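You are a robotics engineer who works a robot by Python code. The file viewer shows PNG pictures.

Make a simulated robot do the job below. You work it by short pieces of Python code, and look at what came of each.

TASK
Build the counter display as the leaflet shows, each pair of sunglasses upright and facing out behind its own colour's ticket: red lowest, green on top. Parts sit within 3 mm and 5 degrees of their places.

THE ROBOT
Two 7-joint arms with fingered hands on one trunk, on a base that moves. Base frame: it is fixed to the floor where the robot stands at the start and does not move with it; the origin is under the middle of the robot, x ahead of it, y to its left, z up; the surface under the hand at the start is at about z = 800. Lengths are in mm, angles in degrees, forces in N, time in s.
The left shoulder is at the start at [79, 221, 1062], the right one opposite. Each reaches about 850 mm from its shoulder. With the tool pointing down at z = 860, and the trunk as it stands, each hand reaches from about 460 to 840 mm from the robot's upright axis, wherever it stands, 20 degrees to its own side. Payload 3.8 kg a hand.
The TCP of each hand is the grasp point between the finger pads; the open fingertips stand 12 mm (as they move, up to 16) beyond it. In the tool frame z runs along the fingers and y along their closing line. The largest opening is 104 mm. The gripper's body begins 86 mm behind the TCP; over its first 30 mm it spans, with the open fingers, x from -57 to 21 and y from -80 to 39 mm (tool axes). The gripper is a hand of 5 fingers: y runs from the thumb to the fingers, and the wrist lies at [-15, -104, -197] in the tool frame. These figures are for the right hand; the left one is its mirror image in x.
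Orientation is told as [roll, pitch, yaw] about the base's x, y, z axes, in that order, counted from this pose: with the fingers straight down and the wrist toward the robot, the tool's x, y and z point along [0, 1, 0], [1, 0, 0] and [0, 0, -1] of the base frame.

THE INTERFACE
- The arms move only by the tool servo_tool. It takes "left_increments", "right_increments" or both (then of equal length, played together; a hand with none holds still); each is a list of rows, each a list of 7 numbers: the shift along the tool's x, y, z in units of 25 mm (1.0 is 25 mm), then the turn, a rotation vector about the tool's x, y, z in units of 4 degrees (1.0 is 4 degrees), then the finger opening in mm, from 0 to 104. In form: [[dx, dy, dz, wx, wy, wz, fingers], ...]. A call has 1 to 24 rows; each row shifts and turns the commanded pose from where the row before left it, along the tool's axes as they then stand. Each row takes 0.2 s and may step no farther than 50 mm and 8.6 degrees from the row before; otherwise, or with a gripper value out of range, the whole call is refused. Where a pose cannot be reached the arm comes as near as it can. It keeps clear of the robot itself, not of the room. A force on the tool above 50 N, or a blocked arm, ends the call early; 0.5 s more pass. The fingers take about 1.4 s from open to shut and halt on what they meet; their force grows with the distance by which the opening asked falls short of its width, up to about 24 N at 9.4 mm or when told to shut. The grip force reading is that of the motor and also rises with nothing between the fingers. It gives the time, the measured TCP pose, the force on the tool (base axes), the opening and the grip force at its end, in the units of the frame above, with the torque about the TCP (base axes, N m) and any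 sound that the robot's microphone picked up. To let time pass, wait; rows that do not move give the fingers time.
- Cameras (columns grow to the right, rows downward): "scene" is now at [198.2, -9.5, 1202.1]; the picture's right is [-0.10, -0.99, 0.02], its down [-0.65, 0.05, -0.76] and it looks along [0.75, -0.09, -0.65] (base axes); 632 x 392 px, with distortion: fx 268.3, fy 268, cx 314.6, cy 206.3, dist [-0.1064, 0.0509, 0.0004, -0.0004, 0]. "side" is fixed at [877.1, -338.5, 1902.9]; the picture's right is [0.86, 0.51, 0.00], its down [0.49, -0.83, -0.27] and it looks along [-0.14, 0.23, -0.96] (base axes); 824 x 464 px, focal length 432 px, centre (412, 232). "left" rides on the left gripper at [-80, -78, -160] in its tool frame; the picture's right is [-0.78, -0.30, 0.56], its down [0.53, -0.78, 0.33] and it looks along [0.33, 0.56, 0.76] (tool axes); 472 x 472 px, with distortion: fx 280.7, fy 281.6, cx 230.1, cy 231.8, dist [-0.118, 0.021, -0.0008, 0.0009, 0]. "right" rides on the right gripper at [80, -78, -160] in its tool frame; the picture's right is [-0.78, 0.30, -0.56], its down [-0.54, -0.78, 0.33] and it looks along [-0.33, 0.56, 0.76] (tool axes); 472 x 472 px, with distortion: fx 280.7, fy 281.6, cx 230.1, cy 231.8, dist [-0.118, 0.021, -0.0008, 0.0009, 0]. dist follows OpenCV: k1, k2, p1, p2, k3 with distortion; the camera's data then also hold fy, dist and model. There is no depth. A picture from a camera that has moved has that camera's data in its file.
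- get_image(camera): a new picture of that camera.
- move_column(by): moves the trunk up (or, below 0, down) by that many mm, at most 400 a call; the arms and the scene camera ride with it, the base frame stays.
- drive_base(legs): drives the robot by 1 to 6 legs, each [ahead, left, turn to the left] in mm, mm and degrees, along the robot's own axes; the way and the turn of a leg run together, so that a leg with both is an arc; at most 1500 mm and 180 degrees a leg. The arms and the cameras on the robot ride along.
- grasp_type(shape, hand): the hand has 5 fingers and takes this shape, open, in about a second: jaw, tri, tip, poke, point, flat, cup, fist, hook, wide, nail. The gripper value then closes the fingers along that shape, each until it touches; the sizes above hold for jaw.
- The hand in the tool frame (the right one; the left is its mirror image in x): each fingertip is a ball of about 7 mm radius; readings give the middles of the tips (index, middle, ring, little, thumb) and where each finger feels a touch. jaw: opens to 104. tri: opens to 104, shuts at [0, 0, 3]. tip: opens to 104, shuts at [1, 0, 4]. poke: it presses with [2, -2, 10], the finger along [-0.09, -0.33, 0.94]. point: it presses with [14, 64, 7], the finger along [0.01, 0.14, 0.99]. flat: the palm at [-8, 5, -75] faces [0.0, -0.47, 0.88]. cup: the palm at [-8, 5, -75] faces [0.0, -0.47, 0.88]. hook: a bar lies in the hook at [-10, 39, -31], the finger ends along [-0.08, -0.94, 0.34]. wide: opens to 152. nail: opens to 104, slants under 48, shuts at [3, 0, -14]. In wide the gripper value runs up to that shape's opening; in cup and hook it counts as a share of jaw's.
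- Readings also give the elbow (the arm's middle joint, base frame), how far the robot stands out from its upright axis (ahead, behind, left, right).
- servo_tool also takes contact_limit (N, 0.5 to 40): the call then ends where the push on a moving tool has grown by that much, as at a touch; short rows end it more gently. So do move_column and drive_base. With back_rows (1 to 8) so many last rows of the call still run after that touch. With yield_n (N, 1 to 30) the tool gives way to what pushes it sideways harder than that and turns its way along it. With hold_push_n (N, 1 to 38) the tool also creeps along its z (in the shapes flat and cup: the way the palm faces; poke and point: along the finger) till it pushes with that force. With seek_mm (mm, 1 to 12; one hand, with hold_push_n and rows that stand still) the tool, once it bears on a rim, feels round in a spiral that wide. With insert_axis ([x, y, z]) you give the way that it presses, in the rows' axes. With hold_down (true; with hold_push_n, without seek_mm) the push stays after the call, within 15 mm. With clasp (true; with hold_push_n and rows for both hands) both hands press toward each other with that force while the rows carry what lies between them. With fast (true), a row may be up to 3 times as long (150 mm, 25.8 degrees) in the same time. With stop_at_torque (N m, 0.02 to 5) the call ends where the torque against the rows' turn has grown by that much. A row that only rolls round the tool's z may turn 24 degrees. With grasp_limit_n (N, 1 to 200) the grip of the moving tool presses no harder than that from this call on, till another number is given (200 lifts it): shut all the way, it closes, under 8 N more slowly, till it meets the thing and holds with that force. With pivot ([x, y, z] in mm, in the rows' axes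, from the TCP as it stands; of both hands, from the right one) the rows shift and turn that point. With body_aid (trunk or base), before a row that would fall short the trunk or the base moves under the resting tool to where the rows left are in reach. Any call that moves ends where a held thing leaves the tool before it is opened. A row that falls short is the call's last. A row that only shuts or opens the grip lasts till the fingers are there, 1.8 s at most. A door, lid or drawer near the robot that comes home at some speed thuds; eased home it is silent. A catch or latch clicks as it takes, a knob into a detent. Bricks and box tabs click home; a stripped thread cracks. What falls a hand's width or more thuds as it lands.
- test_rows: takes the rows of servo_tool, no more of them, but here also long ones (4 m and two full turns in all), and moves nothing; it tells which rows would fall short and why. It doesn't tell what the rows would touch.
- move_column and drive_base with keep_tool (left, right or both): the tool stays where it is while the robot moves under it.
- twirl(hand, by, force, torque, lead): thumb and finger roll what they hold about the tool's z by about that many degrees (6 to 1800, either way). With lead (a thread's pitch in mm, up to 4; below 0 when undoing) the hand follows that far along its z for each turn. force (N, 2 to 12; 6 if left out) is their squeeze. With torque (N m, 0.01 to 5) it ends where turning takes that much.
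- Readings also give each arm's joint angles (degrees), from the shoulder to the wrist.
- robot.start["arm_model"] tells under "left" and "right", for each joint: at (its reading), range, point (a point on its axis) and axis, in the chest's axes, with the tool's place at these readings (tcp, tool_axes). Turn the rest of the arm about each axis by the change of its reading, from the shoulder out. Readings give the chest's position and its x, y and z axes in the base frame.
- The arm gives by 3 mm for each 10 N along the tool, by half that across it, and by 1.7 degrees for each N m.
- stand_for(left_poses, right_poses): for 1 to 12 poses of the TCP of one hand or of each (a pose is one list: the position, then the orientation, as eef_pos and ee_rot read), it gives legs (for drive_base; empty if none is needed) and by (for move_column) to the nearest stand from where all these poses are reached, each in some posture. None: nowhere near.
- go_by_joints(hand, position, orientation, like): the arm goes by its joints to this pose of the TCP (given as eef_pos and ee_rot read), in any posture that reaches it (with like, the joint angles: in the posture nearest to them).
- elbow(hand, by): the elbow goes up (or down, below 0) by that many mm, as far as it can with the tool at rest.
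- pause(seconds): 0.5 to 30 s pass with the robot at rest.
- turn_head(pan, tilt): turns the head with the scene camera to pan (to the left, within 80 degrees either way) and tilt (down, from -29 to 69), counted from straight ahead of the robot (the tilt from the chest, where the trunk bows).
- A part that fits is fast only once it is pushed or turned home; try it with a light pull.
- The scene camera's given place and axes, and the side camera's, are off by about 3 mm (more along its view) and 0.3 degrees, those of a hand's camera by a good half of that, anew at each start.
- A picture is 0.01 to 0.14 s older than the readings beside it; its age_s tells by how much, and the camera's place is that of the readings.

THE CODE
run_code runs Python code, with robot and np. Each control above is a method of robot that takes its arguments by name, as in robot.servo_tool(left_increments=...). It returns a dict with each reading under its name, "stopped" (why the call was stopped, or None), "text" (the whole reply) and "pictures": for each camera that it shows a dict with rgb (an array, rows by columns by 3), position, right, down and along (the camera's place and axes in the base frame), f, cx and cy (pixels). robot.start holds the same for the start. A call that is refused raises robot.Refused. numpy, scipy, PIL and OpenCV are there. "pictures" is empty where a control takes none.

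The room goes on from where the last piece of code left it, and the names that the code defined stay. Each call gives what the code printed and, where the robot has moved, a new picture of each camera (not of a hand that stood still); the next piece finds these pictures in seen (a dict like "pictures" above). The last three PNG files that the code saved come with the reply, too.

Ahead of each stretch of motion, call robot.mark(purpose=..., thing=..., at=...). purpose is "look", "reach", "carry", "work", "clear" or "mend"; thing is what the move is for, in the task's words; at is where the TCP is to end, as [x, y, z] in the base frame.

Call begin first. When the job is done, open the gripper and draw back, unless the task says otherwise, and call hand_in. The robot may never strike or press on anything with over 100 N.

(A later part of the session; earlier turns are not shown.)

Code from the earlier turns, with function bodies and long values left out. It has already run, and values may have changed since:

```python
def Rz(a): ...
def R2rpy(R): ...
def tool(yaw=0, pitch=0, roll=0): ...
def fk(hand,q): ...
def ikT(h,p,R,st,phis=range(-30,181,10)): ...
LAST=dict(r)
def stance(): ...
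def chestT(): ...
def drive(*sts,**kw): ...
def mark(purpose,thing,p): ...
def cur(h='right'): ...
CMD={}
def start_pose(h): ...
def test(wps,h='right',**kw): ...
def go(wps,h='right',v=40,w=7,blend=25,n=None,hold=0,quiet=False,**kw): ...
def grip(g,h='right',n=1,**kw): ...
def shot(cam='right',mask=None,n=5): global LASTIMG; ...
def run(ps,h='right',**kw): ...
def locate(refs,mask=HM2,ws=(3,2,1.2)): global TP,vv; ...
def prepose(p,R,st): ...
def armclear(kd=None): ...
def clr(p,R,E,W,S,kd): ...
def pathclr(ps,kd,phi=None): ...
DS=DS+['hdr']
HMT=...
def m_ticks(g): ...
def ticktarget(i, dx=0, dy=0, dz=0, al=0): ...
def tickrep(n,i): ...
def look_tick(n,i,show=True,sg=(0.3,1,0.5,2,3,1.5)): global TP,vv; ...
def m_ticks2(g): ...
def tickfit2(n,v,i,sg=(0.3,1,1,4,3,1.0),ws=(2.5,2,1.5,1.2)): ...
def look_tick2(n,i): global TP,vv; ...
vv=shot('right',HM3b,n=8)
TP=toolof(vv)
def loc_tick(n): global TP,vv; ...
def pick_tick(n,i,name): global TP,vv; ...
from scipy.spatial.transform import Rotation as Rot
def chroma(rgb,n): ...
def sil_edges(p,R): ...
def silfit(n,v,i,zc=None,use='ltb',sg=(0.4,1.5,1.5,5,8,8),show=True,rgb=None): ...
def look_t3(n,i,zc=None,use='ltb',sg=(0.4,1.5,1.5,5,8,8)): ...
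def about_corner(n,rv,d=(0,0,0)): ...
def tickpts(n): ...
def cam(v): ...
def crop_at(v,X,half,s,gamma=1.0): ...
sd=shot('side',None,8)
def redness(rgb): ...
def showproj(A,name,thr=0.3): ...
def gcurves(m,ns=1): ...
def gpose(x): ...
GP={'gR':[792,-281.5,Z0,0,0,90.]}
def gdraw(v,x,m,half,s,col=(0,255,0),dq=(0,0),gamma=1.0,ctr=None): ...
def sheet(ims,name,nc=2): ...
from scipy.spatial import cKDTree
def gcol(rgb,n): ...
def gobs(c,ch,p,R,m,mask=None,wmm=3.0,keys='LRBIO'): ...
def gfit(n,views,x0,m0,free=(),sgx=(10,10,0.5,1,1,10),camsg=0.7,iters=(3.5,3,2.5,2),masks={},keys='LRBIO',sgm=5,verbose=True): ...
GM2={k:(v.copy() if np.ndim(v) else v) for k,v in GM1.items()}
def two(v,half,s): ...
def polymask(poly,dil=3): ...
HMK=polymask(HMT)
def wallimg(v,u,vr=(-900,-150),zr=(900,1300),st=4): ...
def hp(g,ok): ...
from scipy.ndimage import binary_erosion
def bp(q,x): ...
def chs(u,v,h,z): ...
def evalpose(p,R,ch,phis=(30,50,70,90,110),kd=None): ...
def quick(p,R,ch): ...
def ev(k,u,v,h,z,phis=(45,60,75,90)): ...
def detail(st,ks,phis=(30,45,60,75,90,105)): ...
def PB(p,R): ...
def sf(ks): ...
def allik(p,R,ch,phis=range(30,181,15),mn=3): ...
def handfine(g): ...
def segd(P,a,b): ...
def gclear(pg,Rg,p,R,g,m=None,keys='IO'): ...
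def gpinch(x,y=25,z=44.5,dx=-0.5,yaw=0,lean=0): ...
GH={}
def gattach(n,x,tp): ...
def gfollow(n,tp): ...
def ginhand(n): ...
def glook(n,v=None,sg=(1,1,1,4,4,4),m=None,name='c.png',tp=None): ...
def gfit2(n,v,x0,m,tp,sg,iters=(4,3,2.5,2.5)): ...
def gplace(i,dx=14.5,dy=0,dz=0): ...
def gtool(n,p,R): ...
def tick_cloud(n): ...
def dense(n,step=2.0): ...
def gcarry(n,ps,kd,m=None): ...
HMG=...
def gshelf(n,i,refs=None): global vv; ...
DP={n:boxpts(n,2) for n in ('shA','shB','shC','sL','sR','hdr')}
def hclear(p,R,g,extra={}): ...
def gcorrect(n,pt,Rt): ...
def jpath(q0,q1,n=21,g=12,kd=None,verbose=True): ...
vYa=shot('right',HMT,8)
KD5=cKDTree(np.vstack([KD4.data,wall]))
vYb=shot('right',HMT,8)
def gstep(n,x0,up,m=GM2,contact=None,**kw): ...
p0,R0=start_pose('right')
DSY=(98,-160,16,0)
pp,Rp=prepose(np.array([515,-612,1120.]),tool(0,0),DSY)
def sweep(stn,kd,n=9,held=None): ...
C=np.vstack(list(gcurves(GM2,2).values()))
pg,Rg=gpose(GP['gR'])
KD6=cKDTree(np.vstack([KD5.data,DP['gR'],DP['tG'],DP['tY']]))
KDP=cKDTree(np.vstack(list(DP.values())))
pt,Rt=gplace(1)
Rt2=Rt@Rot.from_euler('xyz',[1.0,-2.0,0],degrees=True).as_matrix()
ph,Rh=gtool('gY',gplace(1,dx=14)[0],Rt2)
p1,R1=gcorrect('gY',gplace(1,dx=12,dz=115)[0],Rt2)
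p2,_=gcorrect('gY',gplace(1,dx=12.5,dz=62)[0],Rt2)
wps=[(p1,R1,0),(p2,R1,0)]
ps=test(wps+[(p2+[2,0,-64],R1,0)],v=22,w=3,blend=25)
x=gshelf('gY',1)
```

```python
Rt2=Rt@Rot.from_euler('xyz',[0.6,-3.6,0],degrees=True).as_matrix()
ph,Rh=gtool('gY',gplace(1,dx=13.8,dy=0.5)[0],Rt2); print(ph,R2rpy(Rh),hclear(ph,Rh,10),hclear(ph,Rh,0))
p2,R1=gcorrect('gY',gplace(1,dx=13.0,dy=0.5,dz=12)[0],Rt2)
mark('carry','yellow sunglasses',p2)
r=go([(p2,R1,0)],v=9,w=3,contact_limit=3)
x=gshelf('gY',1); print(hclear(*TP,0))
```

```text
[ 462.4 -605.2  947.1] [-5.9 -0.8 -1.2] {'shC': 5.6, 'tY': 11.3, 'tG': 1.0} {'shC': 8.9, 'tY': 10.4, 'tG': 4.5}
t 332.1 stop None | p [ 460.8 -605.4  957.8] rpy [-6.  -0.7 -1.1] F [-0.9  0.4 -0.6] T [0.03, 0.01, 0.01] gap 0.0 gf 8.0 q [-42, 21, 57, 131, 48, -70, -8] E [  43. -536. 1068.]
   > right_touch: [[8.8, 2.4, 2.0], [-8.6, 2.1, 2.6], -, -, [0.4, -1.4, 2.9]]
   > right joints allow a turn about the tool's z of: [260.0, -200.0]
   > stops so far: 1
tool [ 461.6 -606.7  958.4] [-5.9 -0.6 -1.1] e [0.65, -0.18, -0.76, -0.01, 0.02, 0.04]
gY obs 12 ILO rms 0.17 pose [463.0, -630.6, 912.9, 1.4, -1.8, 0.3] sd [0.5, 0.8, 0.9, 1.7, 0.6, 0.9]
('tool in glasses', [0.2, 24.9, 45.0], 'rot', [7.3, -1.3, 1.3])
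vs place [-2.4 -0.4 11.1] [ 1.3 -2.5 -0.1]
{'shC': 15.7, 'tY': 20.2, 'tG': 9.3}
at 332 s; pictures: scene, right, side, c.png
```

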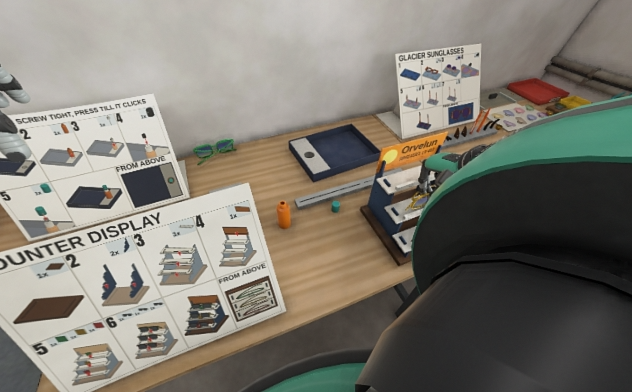

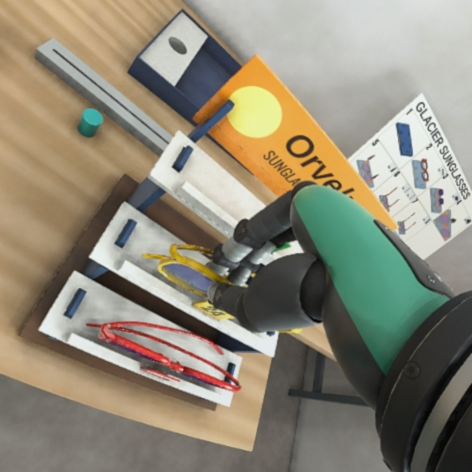

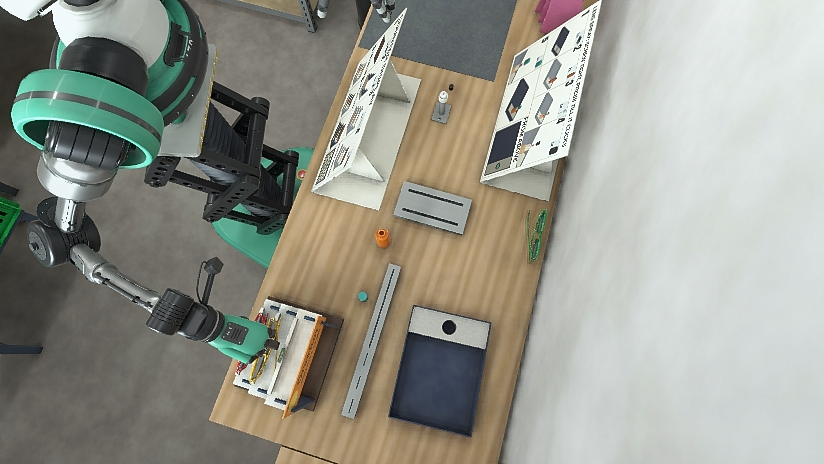

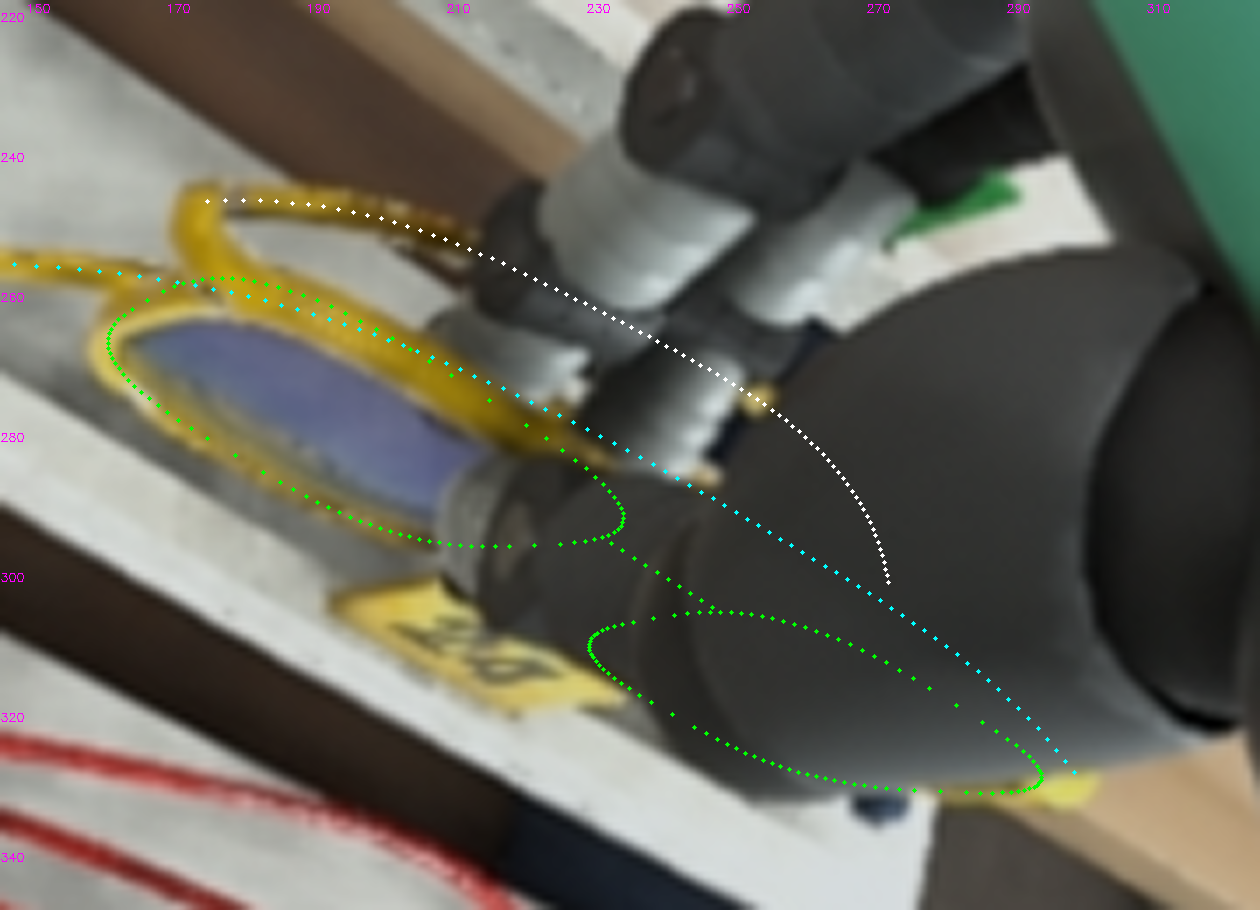

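```python
p0,R0=start_pose('right')
mark('carry','yellow sunglasses',p0+[1.3,0.4,-13])
r=go([(p0+[1.2,0.4,-3],R0,0),(p0+[1.2,0.4,-13],R0,0)],v=3.5,blend=1,contact_limit=1.5)
x=gshelf('gY',1); print(hclear(*TP,0),hclear(*TP,10))
```

```text
t 333.6 stop None | p [ 462.7 -604.5  946.9] rpy [-6.  -0.7 -1.1] F [ 0.4  0.2 -0.6] T [-0.01, -0.03, -0.01] gap 0.0 gf 7.9 q [-42, 20, 55, 130, 47, -69, -9] E [  41. -532. 1067.]
   > right_touch: [[8.4, 1.9, 2.0], [-8.6, 2.2, 4.6], -, -, [1.1, -1.5, 3.0]]
   > right joints allow a turn about the tool's z of: [260.0, -200.0]
   > stops so far: 1
tool [ 462.2 -605.4  946.2] [-6.  -0.7 -1. ] e [0.86, -0.5, -0.57, -0.03, 0.07, -0.0]
gY obs 7 IO rms 0.17 pose [464.0, -629.5, 901.2, 1.0, -1.4, 0.7] sd [0.7, 1.0, 1.0, 3.5, 1.9, 1.9]
('tool in glasses', [-0.5, 24.9, 44.7], 'rot', [7.0, -0.9, 1.6])
vs place [-1.2  0.6 -0.7] [ 0.9 -2.   0.3]
{'shC': 8.5, 'tY': 9.6, 'tG': 4.5} {'shC': 5.2, 'tY': 10.5, 'tG': 1.0}
at 334 s; pictures: scene, right, side, c.png
```

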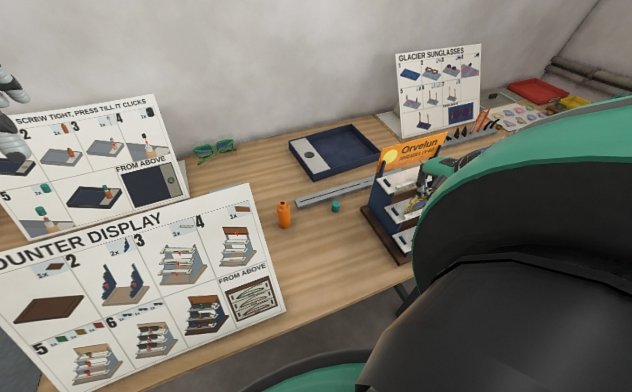

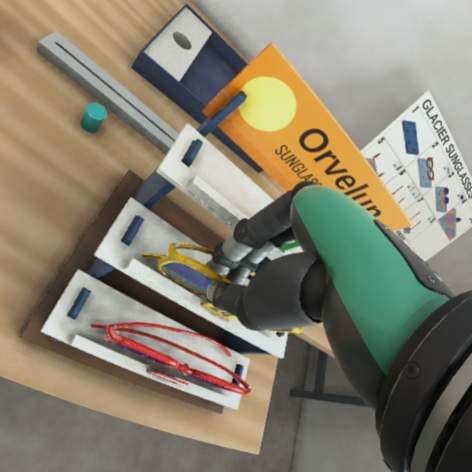

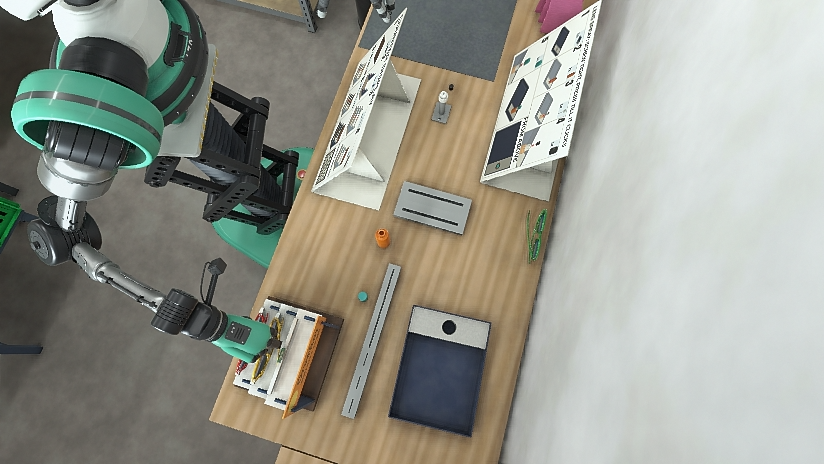

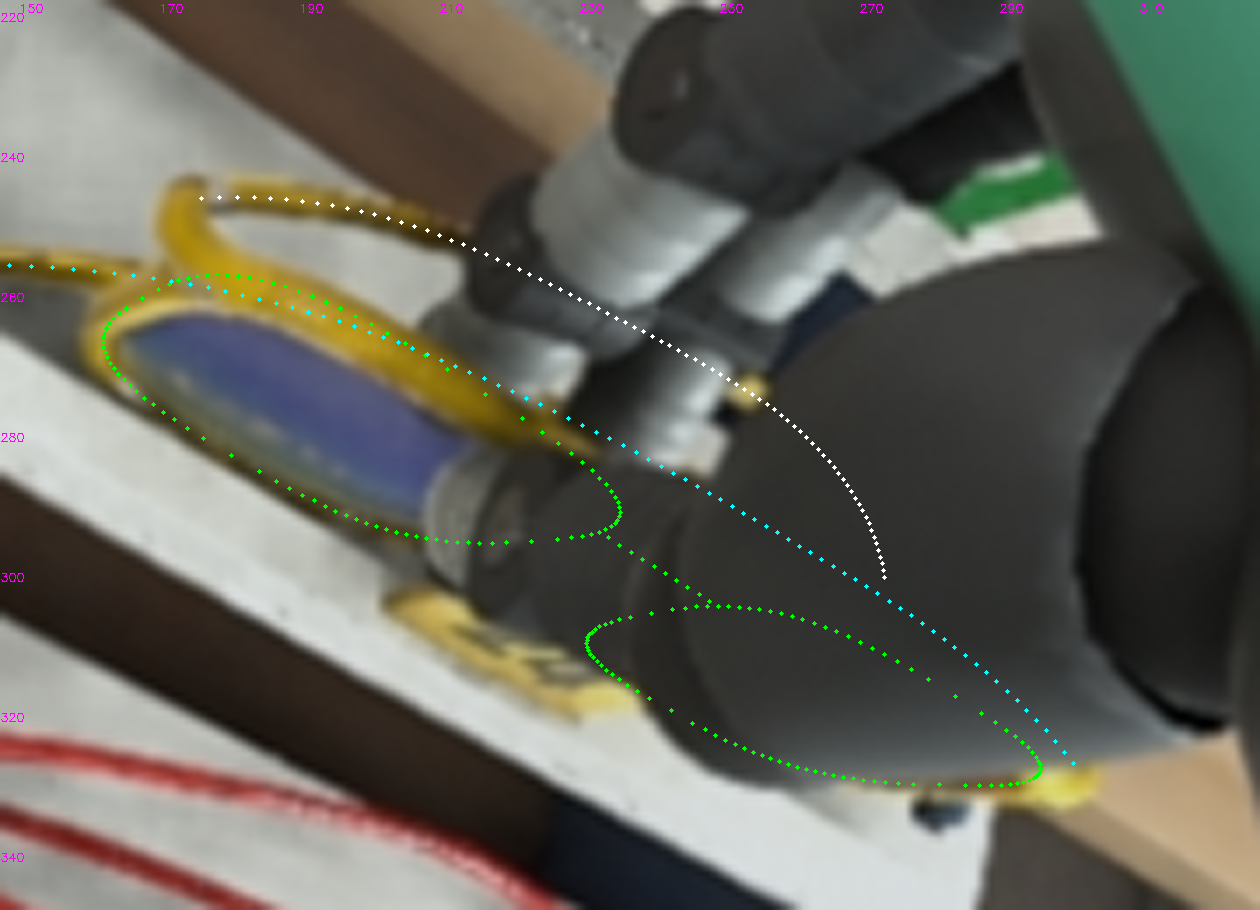

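```python
p0,R0=start_pose('right')
r=run([(p0+[0,0,-1.0],R0,0),(p0+[0,0,-1.0],R0,0)])
mark('clear','yellow sunglasses',cur()[0]+[0,0,90])
r=grip(10,n=2)
locate(DS,HMG)
pt,Rt=gplace(1); x0=np.r_[pt+[-1,0.5,0],0,0,0.5]
x,_,dq=gfit('gY',[vv],x0,GM2,sgx=(3,3,0.7,0.5,2,2),camsg=0.05,masks={0:HMK},iters=(4,3,2.5))
pg,Rg=gpose(x); print('vs place',(Rt.T@(pg-pt)).round(1),'tool in glasses',Rg.T@(TP[0]-pg)); print(gclear(pg,Rg,*TP,10,keys='IOL'))
sheet([gdraw(vv,x,GM2,(90,65),7)],'c.png',nc=1)
```

```text
t 334.2 stop None | p [ 462.9 -604.6  946.4] rpy [-6.  -0.7 -1.1] F [-0.2  0.  -0.4] T [-0.02, 0.04, 0.03] gap 0.0 gf 8.0 q [-41, 20, 55, 130, 47, -69, -9] E [  41. -532. 1067.]
   > right_touch: [[9.3, 2.5, 2.7], [-8.5, 3.7, 4.2], -, -, [1.0, -0.6, 2.8]]
   > right joints allow a turn about the tool's z of: [260.0, -200.0]
   > stops so far: 1
t 335.8 stop None | p [ 462.  -604.7  945.7] rpy [-6.  -0.7 -1.1] F [ 1.1  0.2 -0.1] T [0.02, -0.03, 0.0] gap 9.1 gf 0.1 q [-41, 20, 55, 130, 47, -69, -9] E [  41. -532. 1067.]
   > right_mean force: [-0.2, 0.06, 0.03]
   > right joints allow a turn about the tool's z of: [260.0, -200.0]
   > stops so far: 1
   tips [[8.6, 11.1, 3.8], [-8.9, 11.7, 3.9], [-24.7, -7.4, -56.0], [-37.2, -8.8, -62.9], [-0.2, -12.7, 3.4]]
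tool [ 462.6 -605.6  945.2] [-5.9 -0.7 -1. ] e [-0.25, -0.44, -0.79, -0.01, 0.16, -0.01]
gY obs [10] rms 0.21 pose [464.49, -629.13, 901.86, 0.01, 0.71, 1.12] sd [1.23, 1.24, 0.69, 0.5, 0.86, 1.47] dq [[0.0, -0.0]]
vs place [-0.7  1.   0. ] tool in glasses [-2.  23.6 43.3]
{'I': np.float64(7.6), 'O': np.float64(1.2), 'L': np.float64(0.4)}
at 336 s; pictures: scene, right, side, c.png
```

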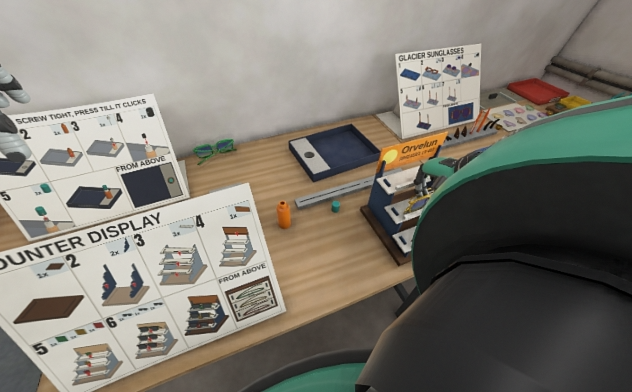

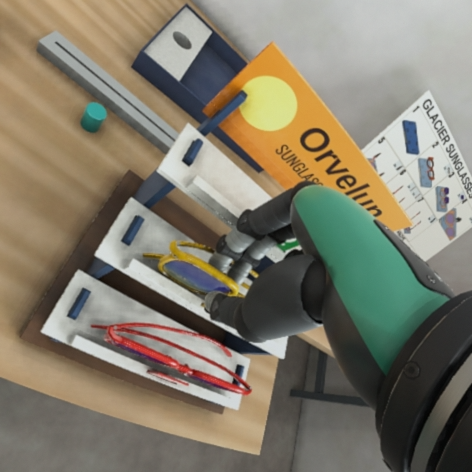

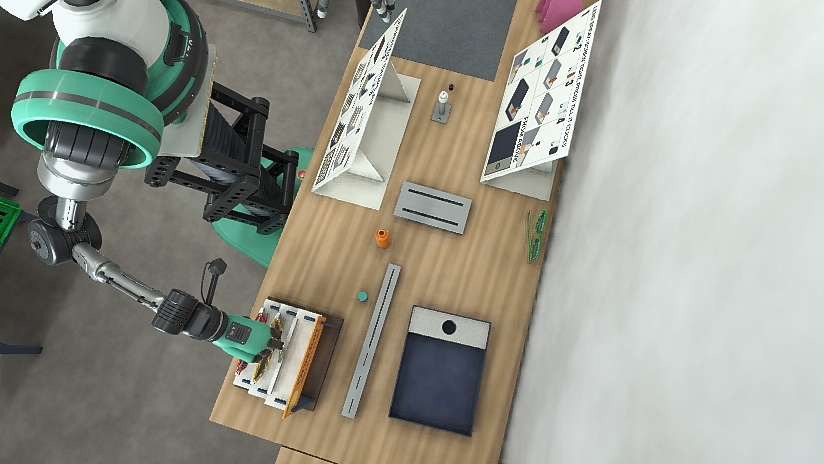

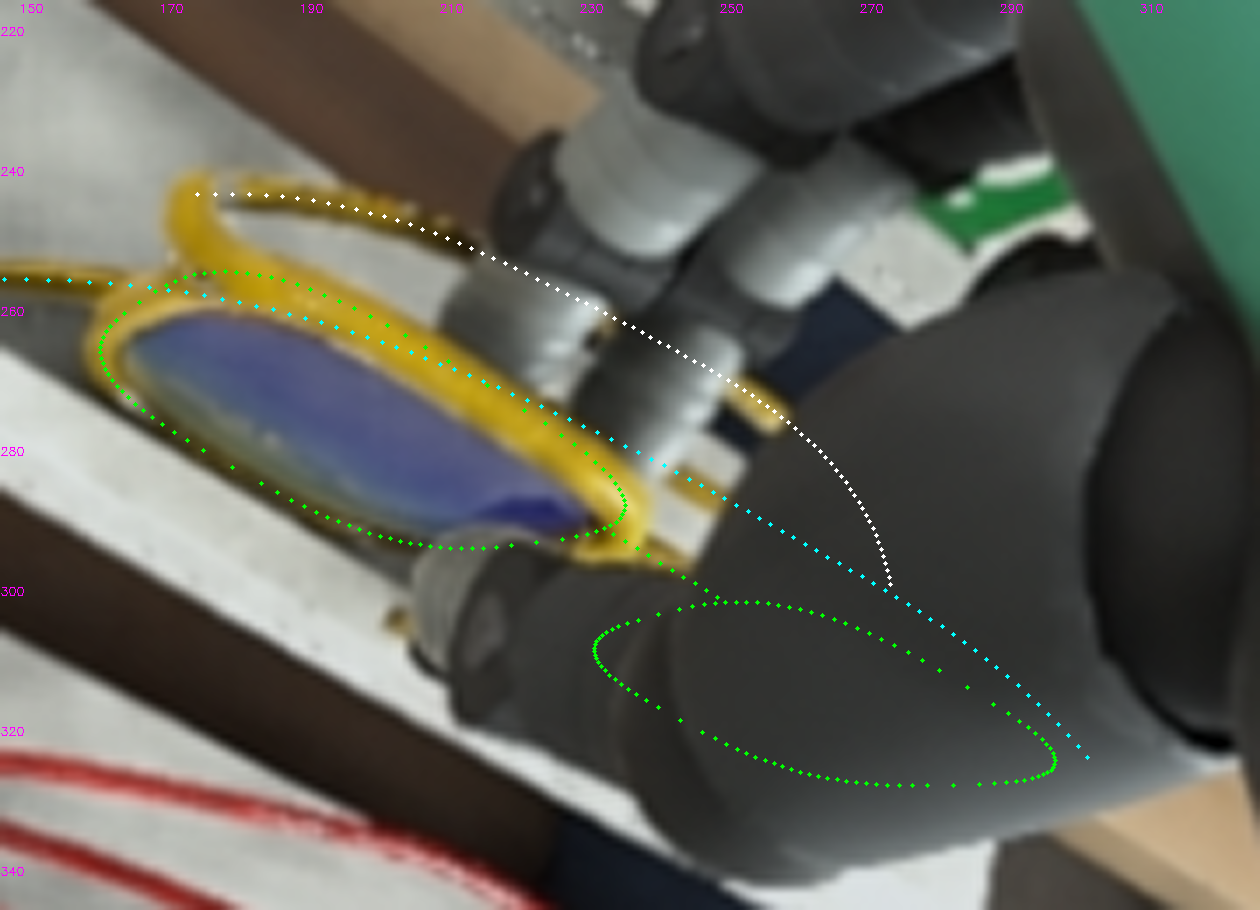

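```python
xYp=x.copy()
p0,R0=start_pose('right')
wps=[(p0+[1.3,1,5],R0,10),(p0+[1.8,1,15],R0,10),(p0+[1,-2,40],R0,10),(p0+[8,-12,100],tool(0,0),12)]
ps=test(wps,v=14,w=4,blend=4)
print([hclear(p+TP[0]-p0,R,g) for p,R,g in ps[:5]])
r=go(wps,v=14,w=4,blend=4)
locate(DS,HMT)
vGY=vv
x,_,dq=gfit('gY',[vv],np.r_[xYp[:3],0,0,xYp[5]],GM2,sgx=(3,3,0.5,0.3,0.5,2),camsg=0.05,masks={0:HMK},iters=(4,3,2.5))
pg,Rg=gpose(x); print('vs place',(Rt.T@(pg-pt)).round(1)); GP['gY']=x
sheet([gdraw(vv,x,GM2,(90,65),7)],'c.png',nc=1)
print('plG from here'); allik([521,-654,993],tool(180,0),chestT(),range(30,211,15))
```

```text
9 rows: every row is in reach
[{'shC': 6.4, 'tY': 14.7, 'tG': 1.0}, {'shC': 12.2, 'tG': 8.2}, {'shC': 22.3, 'tG': 15.6}, {'tG': 23.0}, {}]
t 338.0 stop None | p [ 472.1 -617.1 1045.7] rpy [0.  0.  0.1] F [ 0.8  0.2 -0.6] T [0.01, -0.0, 0.01] gap 9.7 gf 0.0 q [-37, 31, 69, 128, 64, -85, -6] E [  86. -574. 1081.]
   > right joints allow a turn about the tool's z of: [90.0, -130.0]
   > stops so far: 1
tool [ 471.  -617.9 1045.8] [ 0.  -0.   0.2] e [0.36, 0.67, 0.04, -0.09, 0.04, 0.12]
gY obs [43] rms 0.79 pose [465.62, -624.9, 901.91, -0.02, -3.09, 2.48] sd [0.47, 1.5, 0.5, 0.3, 1.0, 0.5] dq [[0.0, -0.0]]
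vs place [0.5 5.2 0.1]
plG from here
    105 [-60, 97, 44, 74, -79, 110, 4] 5 E [309, -629, 1279]
    105 [120, 83, -136, 74, -79, 110, 4] 5 E [309, -629, 1279]
    120 [-38, 106, 11, 74, -67, 102, 1] 13 E [323, -618, 1318]
    135 [-36, 115, -3, 74, -56, 95, -3] 20 E [341, -598, 1350]
    150 [-39, 125, -12, 74, -43, 88, -9] 22 E [361, -570, 1375]
    165 [-43, 134, -20, 74, -31, 83, -15] 13 E [384, -538, 1390]
    165 [-43, 134, -20, 74, 149, -83, 165] 7 E [384, -538, 1390]
    180 [-48, 142, -29, 74, -17, 80, -23] 5 E [406, -502, 1394]
    195 [126, 30, 143, 74, -3, 78, -32] 4 E [427, -466, 1387]
    210 [119, 23, 135, 74, 11, 79, -40] 12 E [444, -431, 1371]
at 338 s; pictures: scene, right, side, c.png
```

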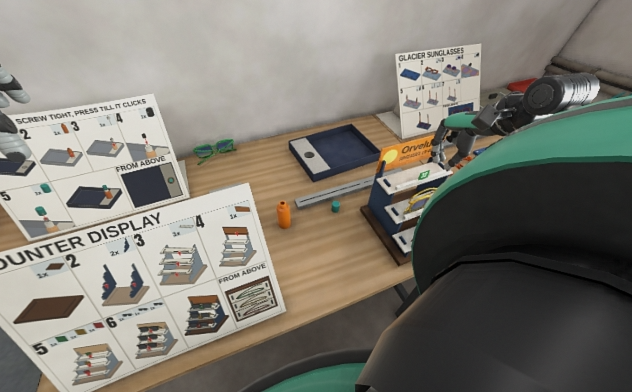

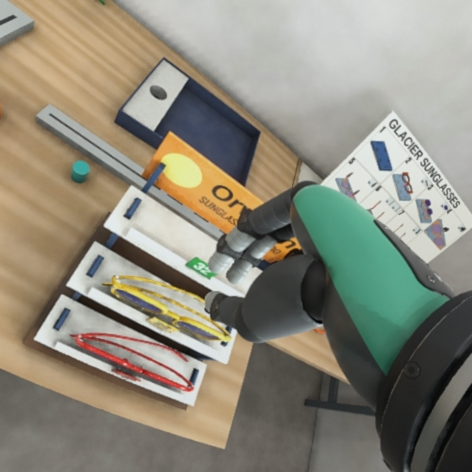

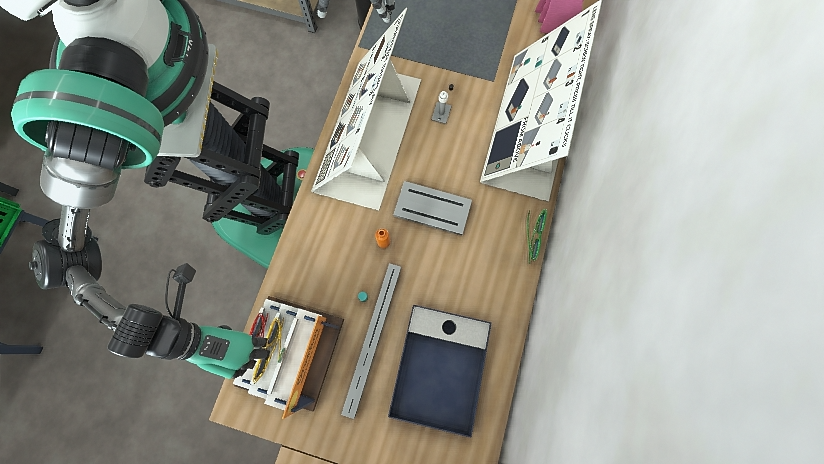

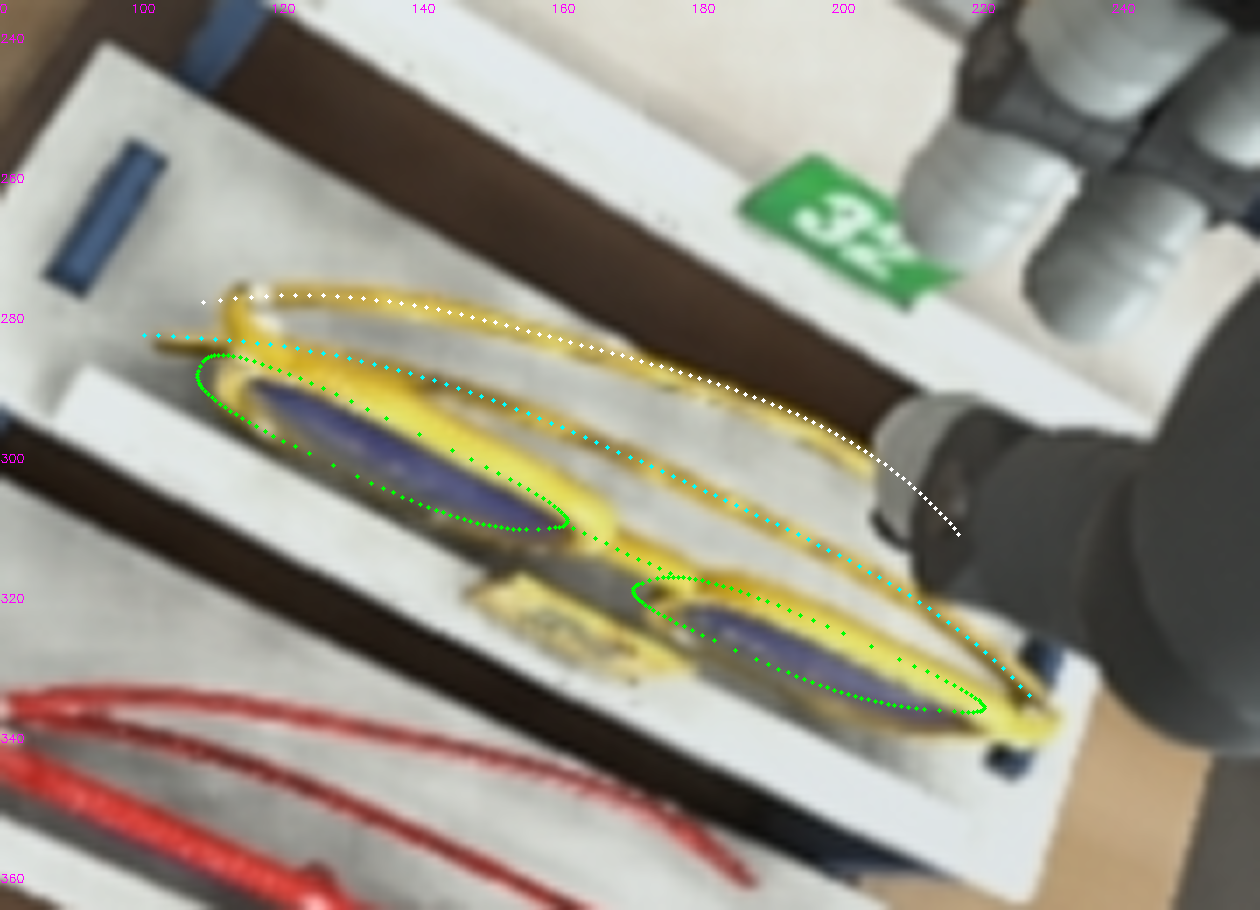

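```python
def Rw(rx=0,ry=0): return Rot.from_euler('xyz',[rx,ry,0],degrees=True).as_matrix()
pt,Rt=gplace(2)
for lean in (0,-2,-4,-6):
    R=Rw(-7,lean)@tool(180,0); p=pt+Rw(0,lean)@np.array([-1,24,44.5])
    print(lean,p.round(),hclear(p,R,0),hclear(p,R,10))
RG=Rw(-7,-2)@tool(180,0); pG=np.array([519,-605,994.])
def phis_ok(p,R,ch,mn=6):
    o=[(x_[0],x_[1]) for x_ in ikT('right',np.array(p,float),R,ch,phis=list(range(45,136,10))) if x_[1][5]<0 and x_[1][1]<88]
    lim=np.array(robot.start['arm_model']['right']['range'])
    o=[(f,min((np.array(q)-lim[:,0]).min(),(lim[:,1]-np.array(q)).min())) for f,q in o]
    return [(f,int(m)) for f,m in o if m>=mn]
for z in (1276,1378):
  for st in ((110,-300,20),(130,-380,20),(130,-460,20),(130,-540,20),(115,-460,35),(110,-540,45),(170,-460,0),(170,-560,0)):
    ch=chs(*st,z); print(z,st,'final',phis_ok(pG,RG,ch),'hover',phis_ok(pG+[0,0,55],RG,ch))
```

```text
0 [ 520. -605.  994.] {'shC': 24.8, 'hdr': 8.1, 'tG': 8.1} {'shC': 24.9, 'hdr': 5.6, 'tG': 8.5}
-2 [ 518. -605.  994.] {'shC': 24.6, 'hdr': 11.4, 'tG': 7.8} {'shC': 24.3, 'hdr': 8.9, 'tG': 8.4}
-4 [ 517. -605.  994.] {'shC': 24.4, 'hdr': 14.8, 'tG': 7.5} {'shC': 23.8, 'hdr': 12.3, 'tG': 8.4}
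-6 [ 515. -605.  994.] {'shC': 23.9, 'hdr': 18.2, 'tG': 7.3} {'shC': 23.3, 'hdr': 15.7, 'tG': 8.5}
1276 (110, -300, 20) final [] hover []
1276 (130, -380, 20) final [(95, 11), (105, 17)] hover [(95, 6), (105, 7)]
1276 (130, -460, 20) final [(85, 8), (95, 15), (105, 22), (115, 11)] hover [(95, 11), (105, 17), (115, 9)]
1276 (130, -540, 20) final [(85, 12), (95, 18), (105, 25), (115, 20), (125, 9)] hover [(85, 8), (95, 14), (105, 20), (115, 20), (125, 9)]
1276 (115, -460, 35) final [(85, 8), (95, 16)] hover []
1276 (110, -540, 45) final [(85, 13)] hover [(85, 9)]
1276 (170, -460, 0) final [(85, 7), (95, 13), (105, 20), (115, 25), (125, 15), (135, 6)] hover [(95, 9), (105, 15), (115, 21), (125, 16), (135, 8)]
1276 (170, -560, 0) final [(85, 10), (95, 16), (105, 22), (115, 27), (125, 20), (135, 13)] hover [(85, 6), (95, 12), (105, 18), (115, 23), (125, 20), (135, 12)]
1378 (110, -300, 20) final [(85, 6), (95, 13), (105, 20), (115, 16)] hover [(95, 9), (105, 16)]
1378 (130, -380, 20) final [(85, 11), (95, 18), (105, 25), (115, 15)] hover [(85, 6), (95, 14), (105, 21), (115, 7)]
1378 (130, -460, 20) final [(75, 8), (85, 15), (95, 22), (105, 28), (115, 19), (125, 6)] hover [(85, 11), (95, 18), (105, 25), (115, 15)]
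1378 (130, -540, 20) final [(75, 11), (85, 18), (95, 25), (105, 31), (115, 22), (125, 11)] hover [(75, 7), (85, 14), (95, 21), (105, 27), (115, 21), (125, 10)]
1378 (115, -460, 35) final [(75, 8), (85, 15), (95, 23), (105, 30), (115, 7)] hover [(85, 11), (95, 19), (105, 16)]
1378 (110, -540, 45) final [(75, 13), (85, 20), (95, 28), (105, 35)] hover [(75, 8), (85, 16), (95, 24), (105, 11)]
1378 (170, -460, 0) final [(75, 7), (85, 13), (95, 20), (105, 26), (115, 23), (125, 14)] hover [(85, 9), (95, 16), (105, 22), (115, 24), (125, 14), (135, 6)]
1378 (170, -560, 0) final [(75, 11), (85, 16), (95, 22), (105, 27), (115, 25), (125, 16), (135, 8)] hover [(75, 7), (85, 13), (95, 18), (105, 24), (115, 27), (125, 19), (135, 11)]
at 338 s; pictures: none, as the robot has not moved
```

```python
x=xYp.copy(); GP['gY']=np.r_[x[:3],0,0,x[5]]
C=np.vstack(list(gcurves(GM2,2).values())); pg,Rg=gpose(GP['gY']); DP['gY']=C@Rg.T+pg
KDP=cKDTree(np.vstack(list(DP.values()))); KD6=cKDTree(np.vstack([KD5.data,DP['gR'],DP['gY'],DP['tG'],DP['tY']]))
PS=(108,-243,64,0)
pgk=np.array([998,-196,847.]); Rgk=tool(0.7,24)
detail((108,-243,64,1276),((pgk,Rgk),(pgk+[-20,0,60],Rgk),([850,-280,1075],tool(0,12))))
pp,Rp=prepose(np.array([850,-280,1075.]),tool(0,12),PS); print(pp,R2rpy(Rp))
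wps=[(np.array([520,-640,1085.]),tool(-15,3),12),(pp,Rp,12)]
ps=test(wps,v=38,blend=40); pathclr(ps,KD6)
```

```text
== (108, -243, 64, 1276) S [ 316. -324. 1276.]
    595 [(30, 43, 36), (45, 43, 53), (60, 43, 68), (75, 43, 81), (90, 43, 91), (105, 43, 99)] [[14, 50, -3, 46, -10, -31, 74], [16, 56, -18, 46, -5, -31, 85]]
    550 [(30, 59, 66), (45, 65, 89), (60, 65, 78), (75, 64, 85), (90, 65, 108), (105, 65, 141)] [[-1, 53, 10, 67, -2, -43, 67], [-2, 61, -2, 67, 2, -43, 79]]
    393 [(30, 28, 67), (45, 31, 47), (60, 23, 69)] [[-42, 51, 61, 113, 30, -77, 48]]
[ 556.  -744.7 1075. ] [ -0. -12. -49.]
9 rows: every row is in reach
hand,arm,margin [(74, 275, 13), (76, 274, 14), (81, 272, 15), (80, 266, 16), (78, 257, 17), (75, 247, 19), (72, 236, 21), (71, 228, 22), (72, 224, 23)]
at 338 s; pictures: scene, side
```

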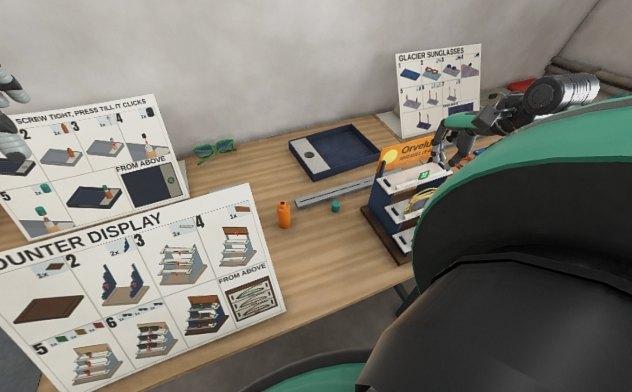

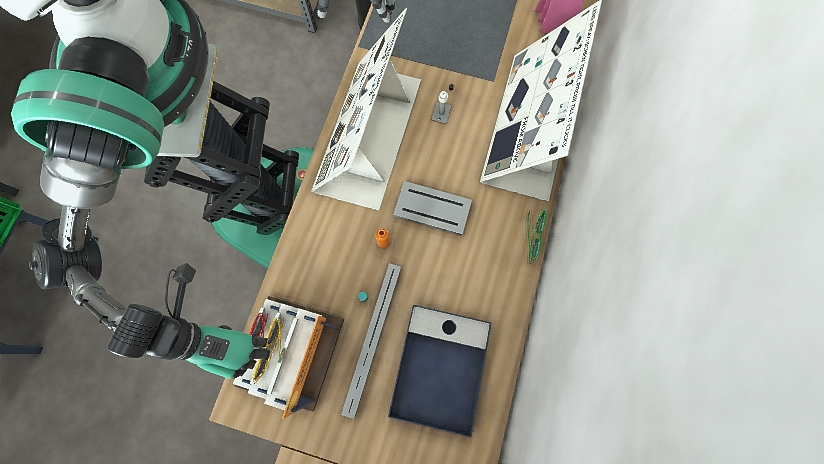

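```python
mark('reach','green sunglasses',np.array([850,-280,1075.]))
r=go(wps,v=38,blend=40)
sweep(PS,KD6)
```

```text
t 340.2 stop None | p [ 556.  -744.7 1075.7] rpy [  0.  -11.9 -48.9] F [-0.9 -0.6  0. ] T [-0.0, -0.01, -0.02] gap 9.7 gf 0.0 q [-28, 46, 58, 113, 26, -82, 40] E [ 155. -607. 1102.]
   > right joints allow a turn about the tool's z of: [130.0, -200.0]
   > stops so far: 1
sweep hand,arm,held [(74, 222), (71, 196), (83, 174), (111, 154), (141, 126), (178, 104), (180, 94), (161, 67), (150, 49)]
at 340 s; pictures: scene, right, side
```

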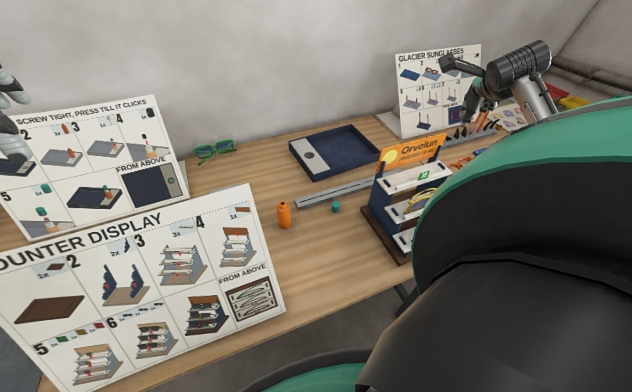

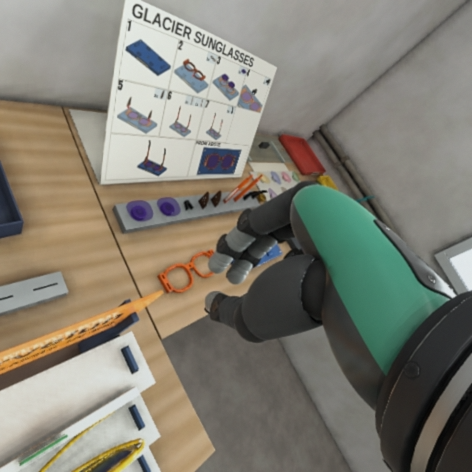

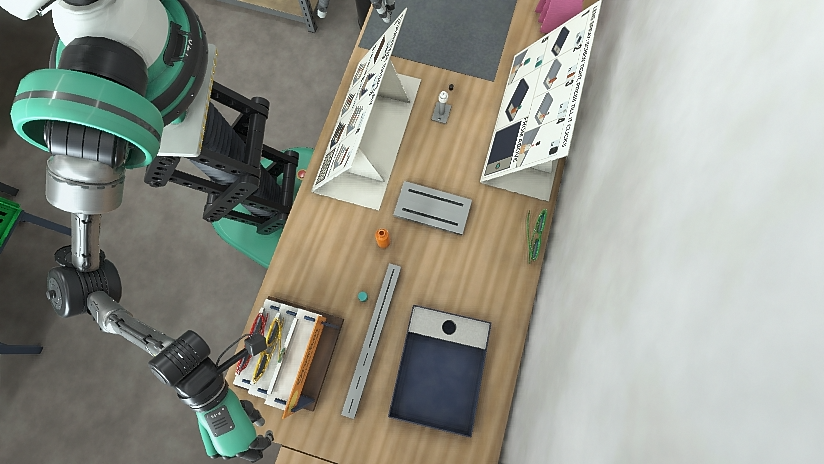

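```python
r=drive(PS); CMD.pop('right',None)
print([k for k in r if 'leant' in k or 'stopped' in k],cur()[0],R2rpy(cur()[1])); armclear(KD6)
vGa=shot('right',HMT,8)
xG,_,_=gfit('gG',[vGa],np.r_[GP['gG'][:2],803.5,0,0,GP['gG'][5]],GM2,sgx=(10,10,1,0.3,1,5),camsg=0.05,masks={0:HMK},iters=(6,4,3,2.5))
sheet([gdraw(vGa,xG,GM2,(64,54),9,col=(255,0,255))],'c.png',nc=1)
for A,B,nm in ((sd,vGa,'sd-vGa'),(sd,vYa,'sd-vYa'),(sd,vYb,'sd-vYb')):
    out=[]
    for u in range(1028,1051,3):
        a,oa=wallimg(A,u,vr=(-480,-40),zr=(830,1150),st=3); b,ob=wallimg(B,u,vr=(-480,-40),zr=(830,1150),st=3); ok=binary_erosion(oa&ob,iterations=6)
        if ok.sum()<200: out.append(None); continue
        ha,hb=np.clip(hp(a,oa)[ok],-.02,.02),np.clip(hp(b,ob)[ok],-.02,.02); out.append((u,round(float(np.corrcoef(ha,hb)[0,1]),2)))
    print(nm,ok.sum(),out)
```

```text
legs [[-46. -73.  49.]] stopped None stance [ 110.3 -248.    65.2    0. ]
['stopped'] [ 850.8 -270.7 1076.7] [ -0.2 -11.8   1.1]
gG obs [54] rms 0.31 pose [1000.74, -169.98, 802.88, 0.04, 0.94, 180.85] sd [0.96, 0.74, 1.2, 0.3, 0.9, 0.35] dq [[-0.0, 0.0]]
sd-vGa 8530 [(1028, 0.01), (1031, 0.22), (1034, 0.41), (1037, 0.51), (1040, 0.45), (1043, 0.28), (1046, 0.14), (1049, 0.04)]
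sd-vYa 8982 [(1028, 0.11), (1031, 0.31), (1034, 0.49), (1037, 0.63), (1040, 0.56), (1043, 0.33), (1046, 0.11), (1049, -0.04)]
sd-vYb 3133 [(1028, 0.09), (1031, 0.15), (1034, 0.27), (1037, 0.38), (1040, 0.31), (1043, 0.18), (1046, 0.04), (1049, -0.13)]
at 343 s; pictures: scene, right, left, side, c.png
```

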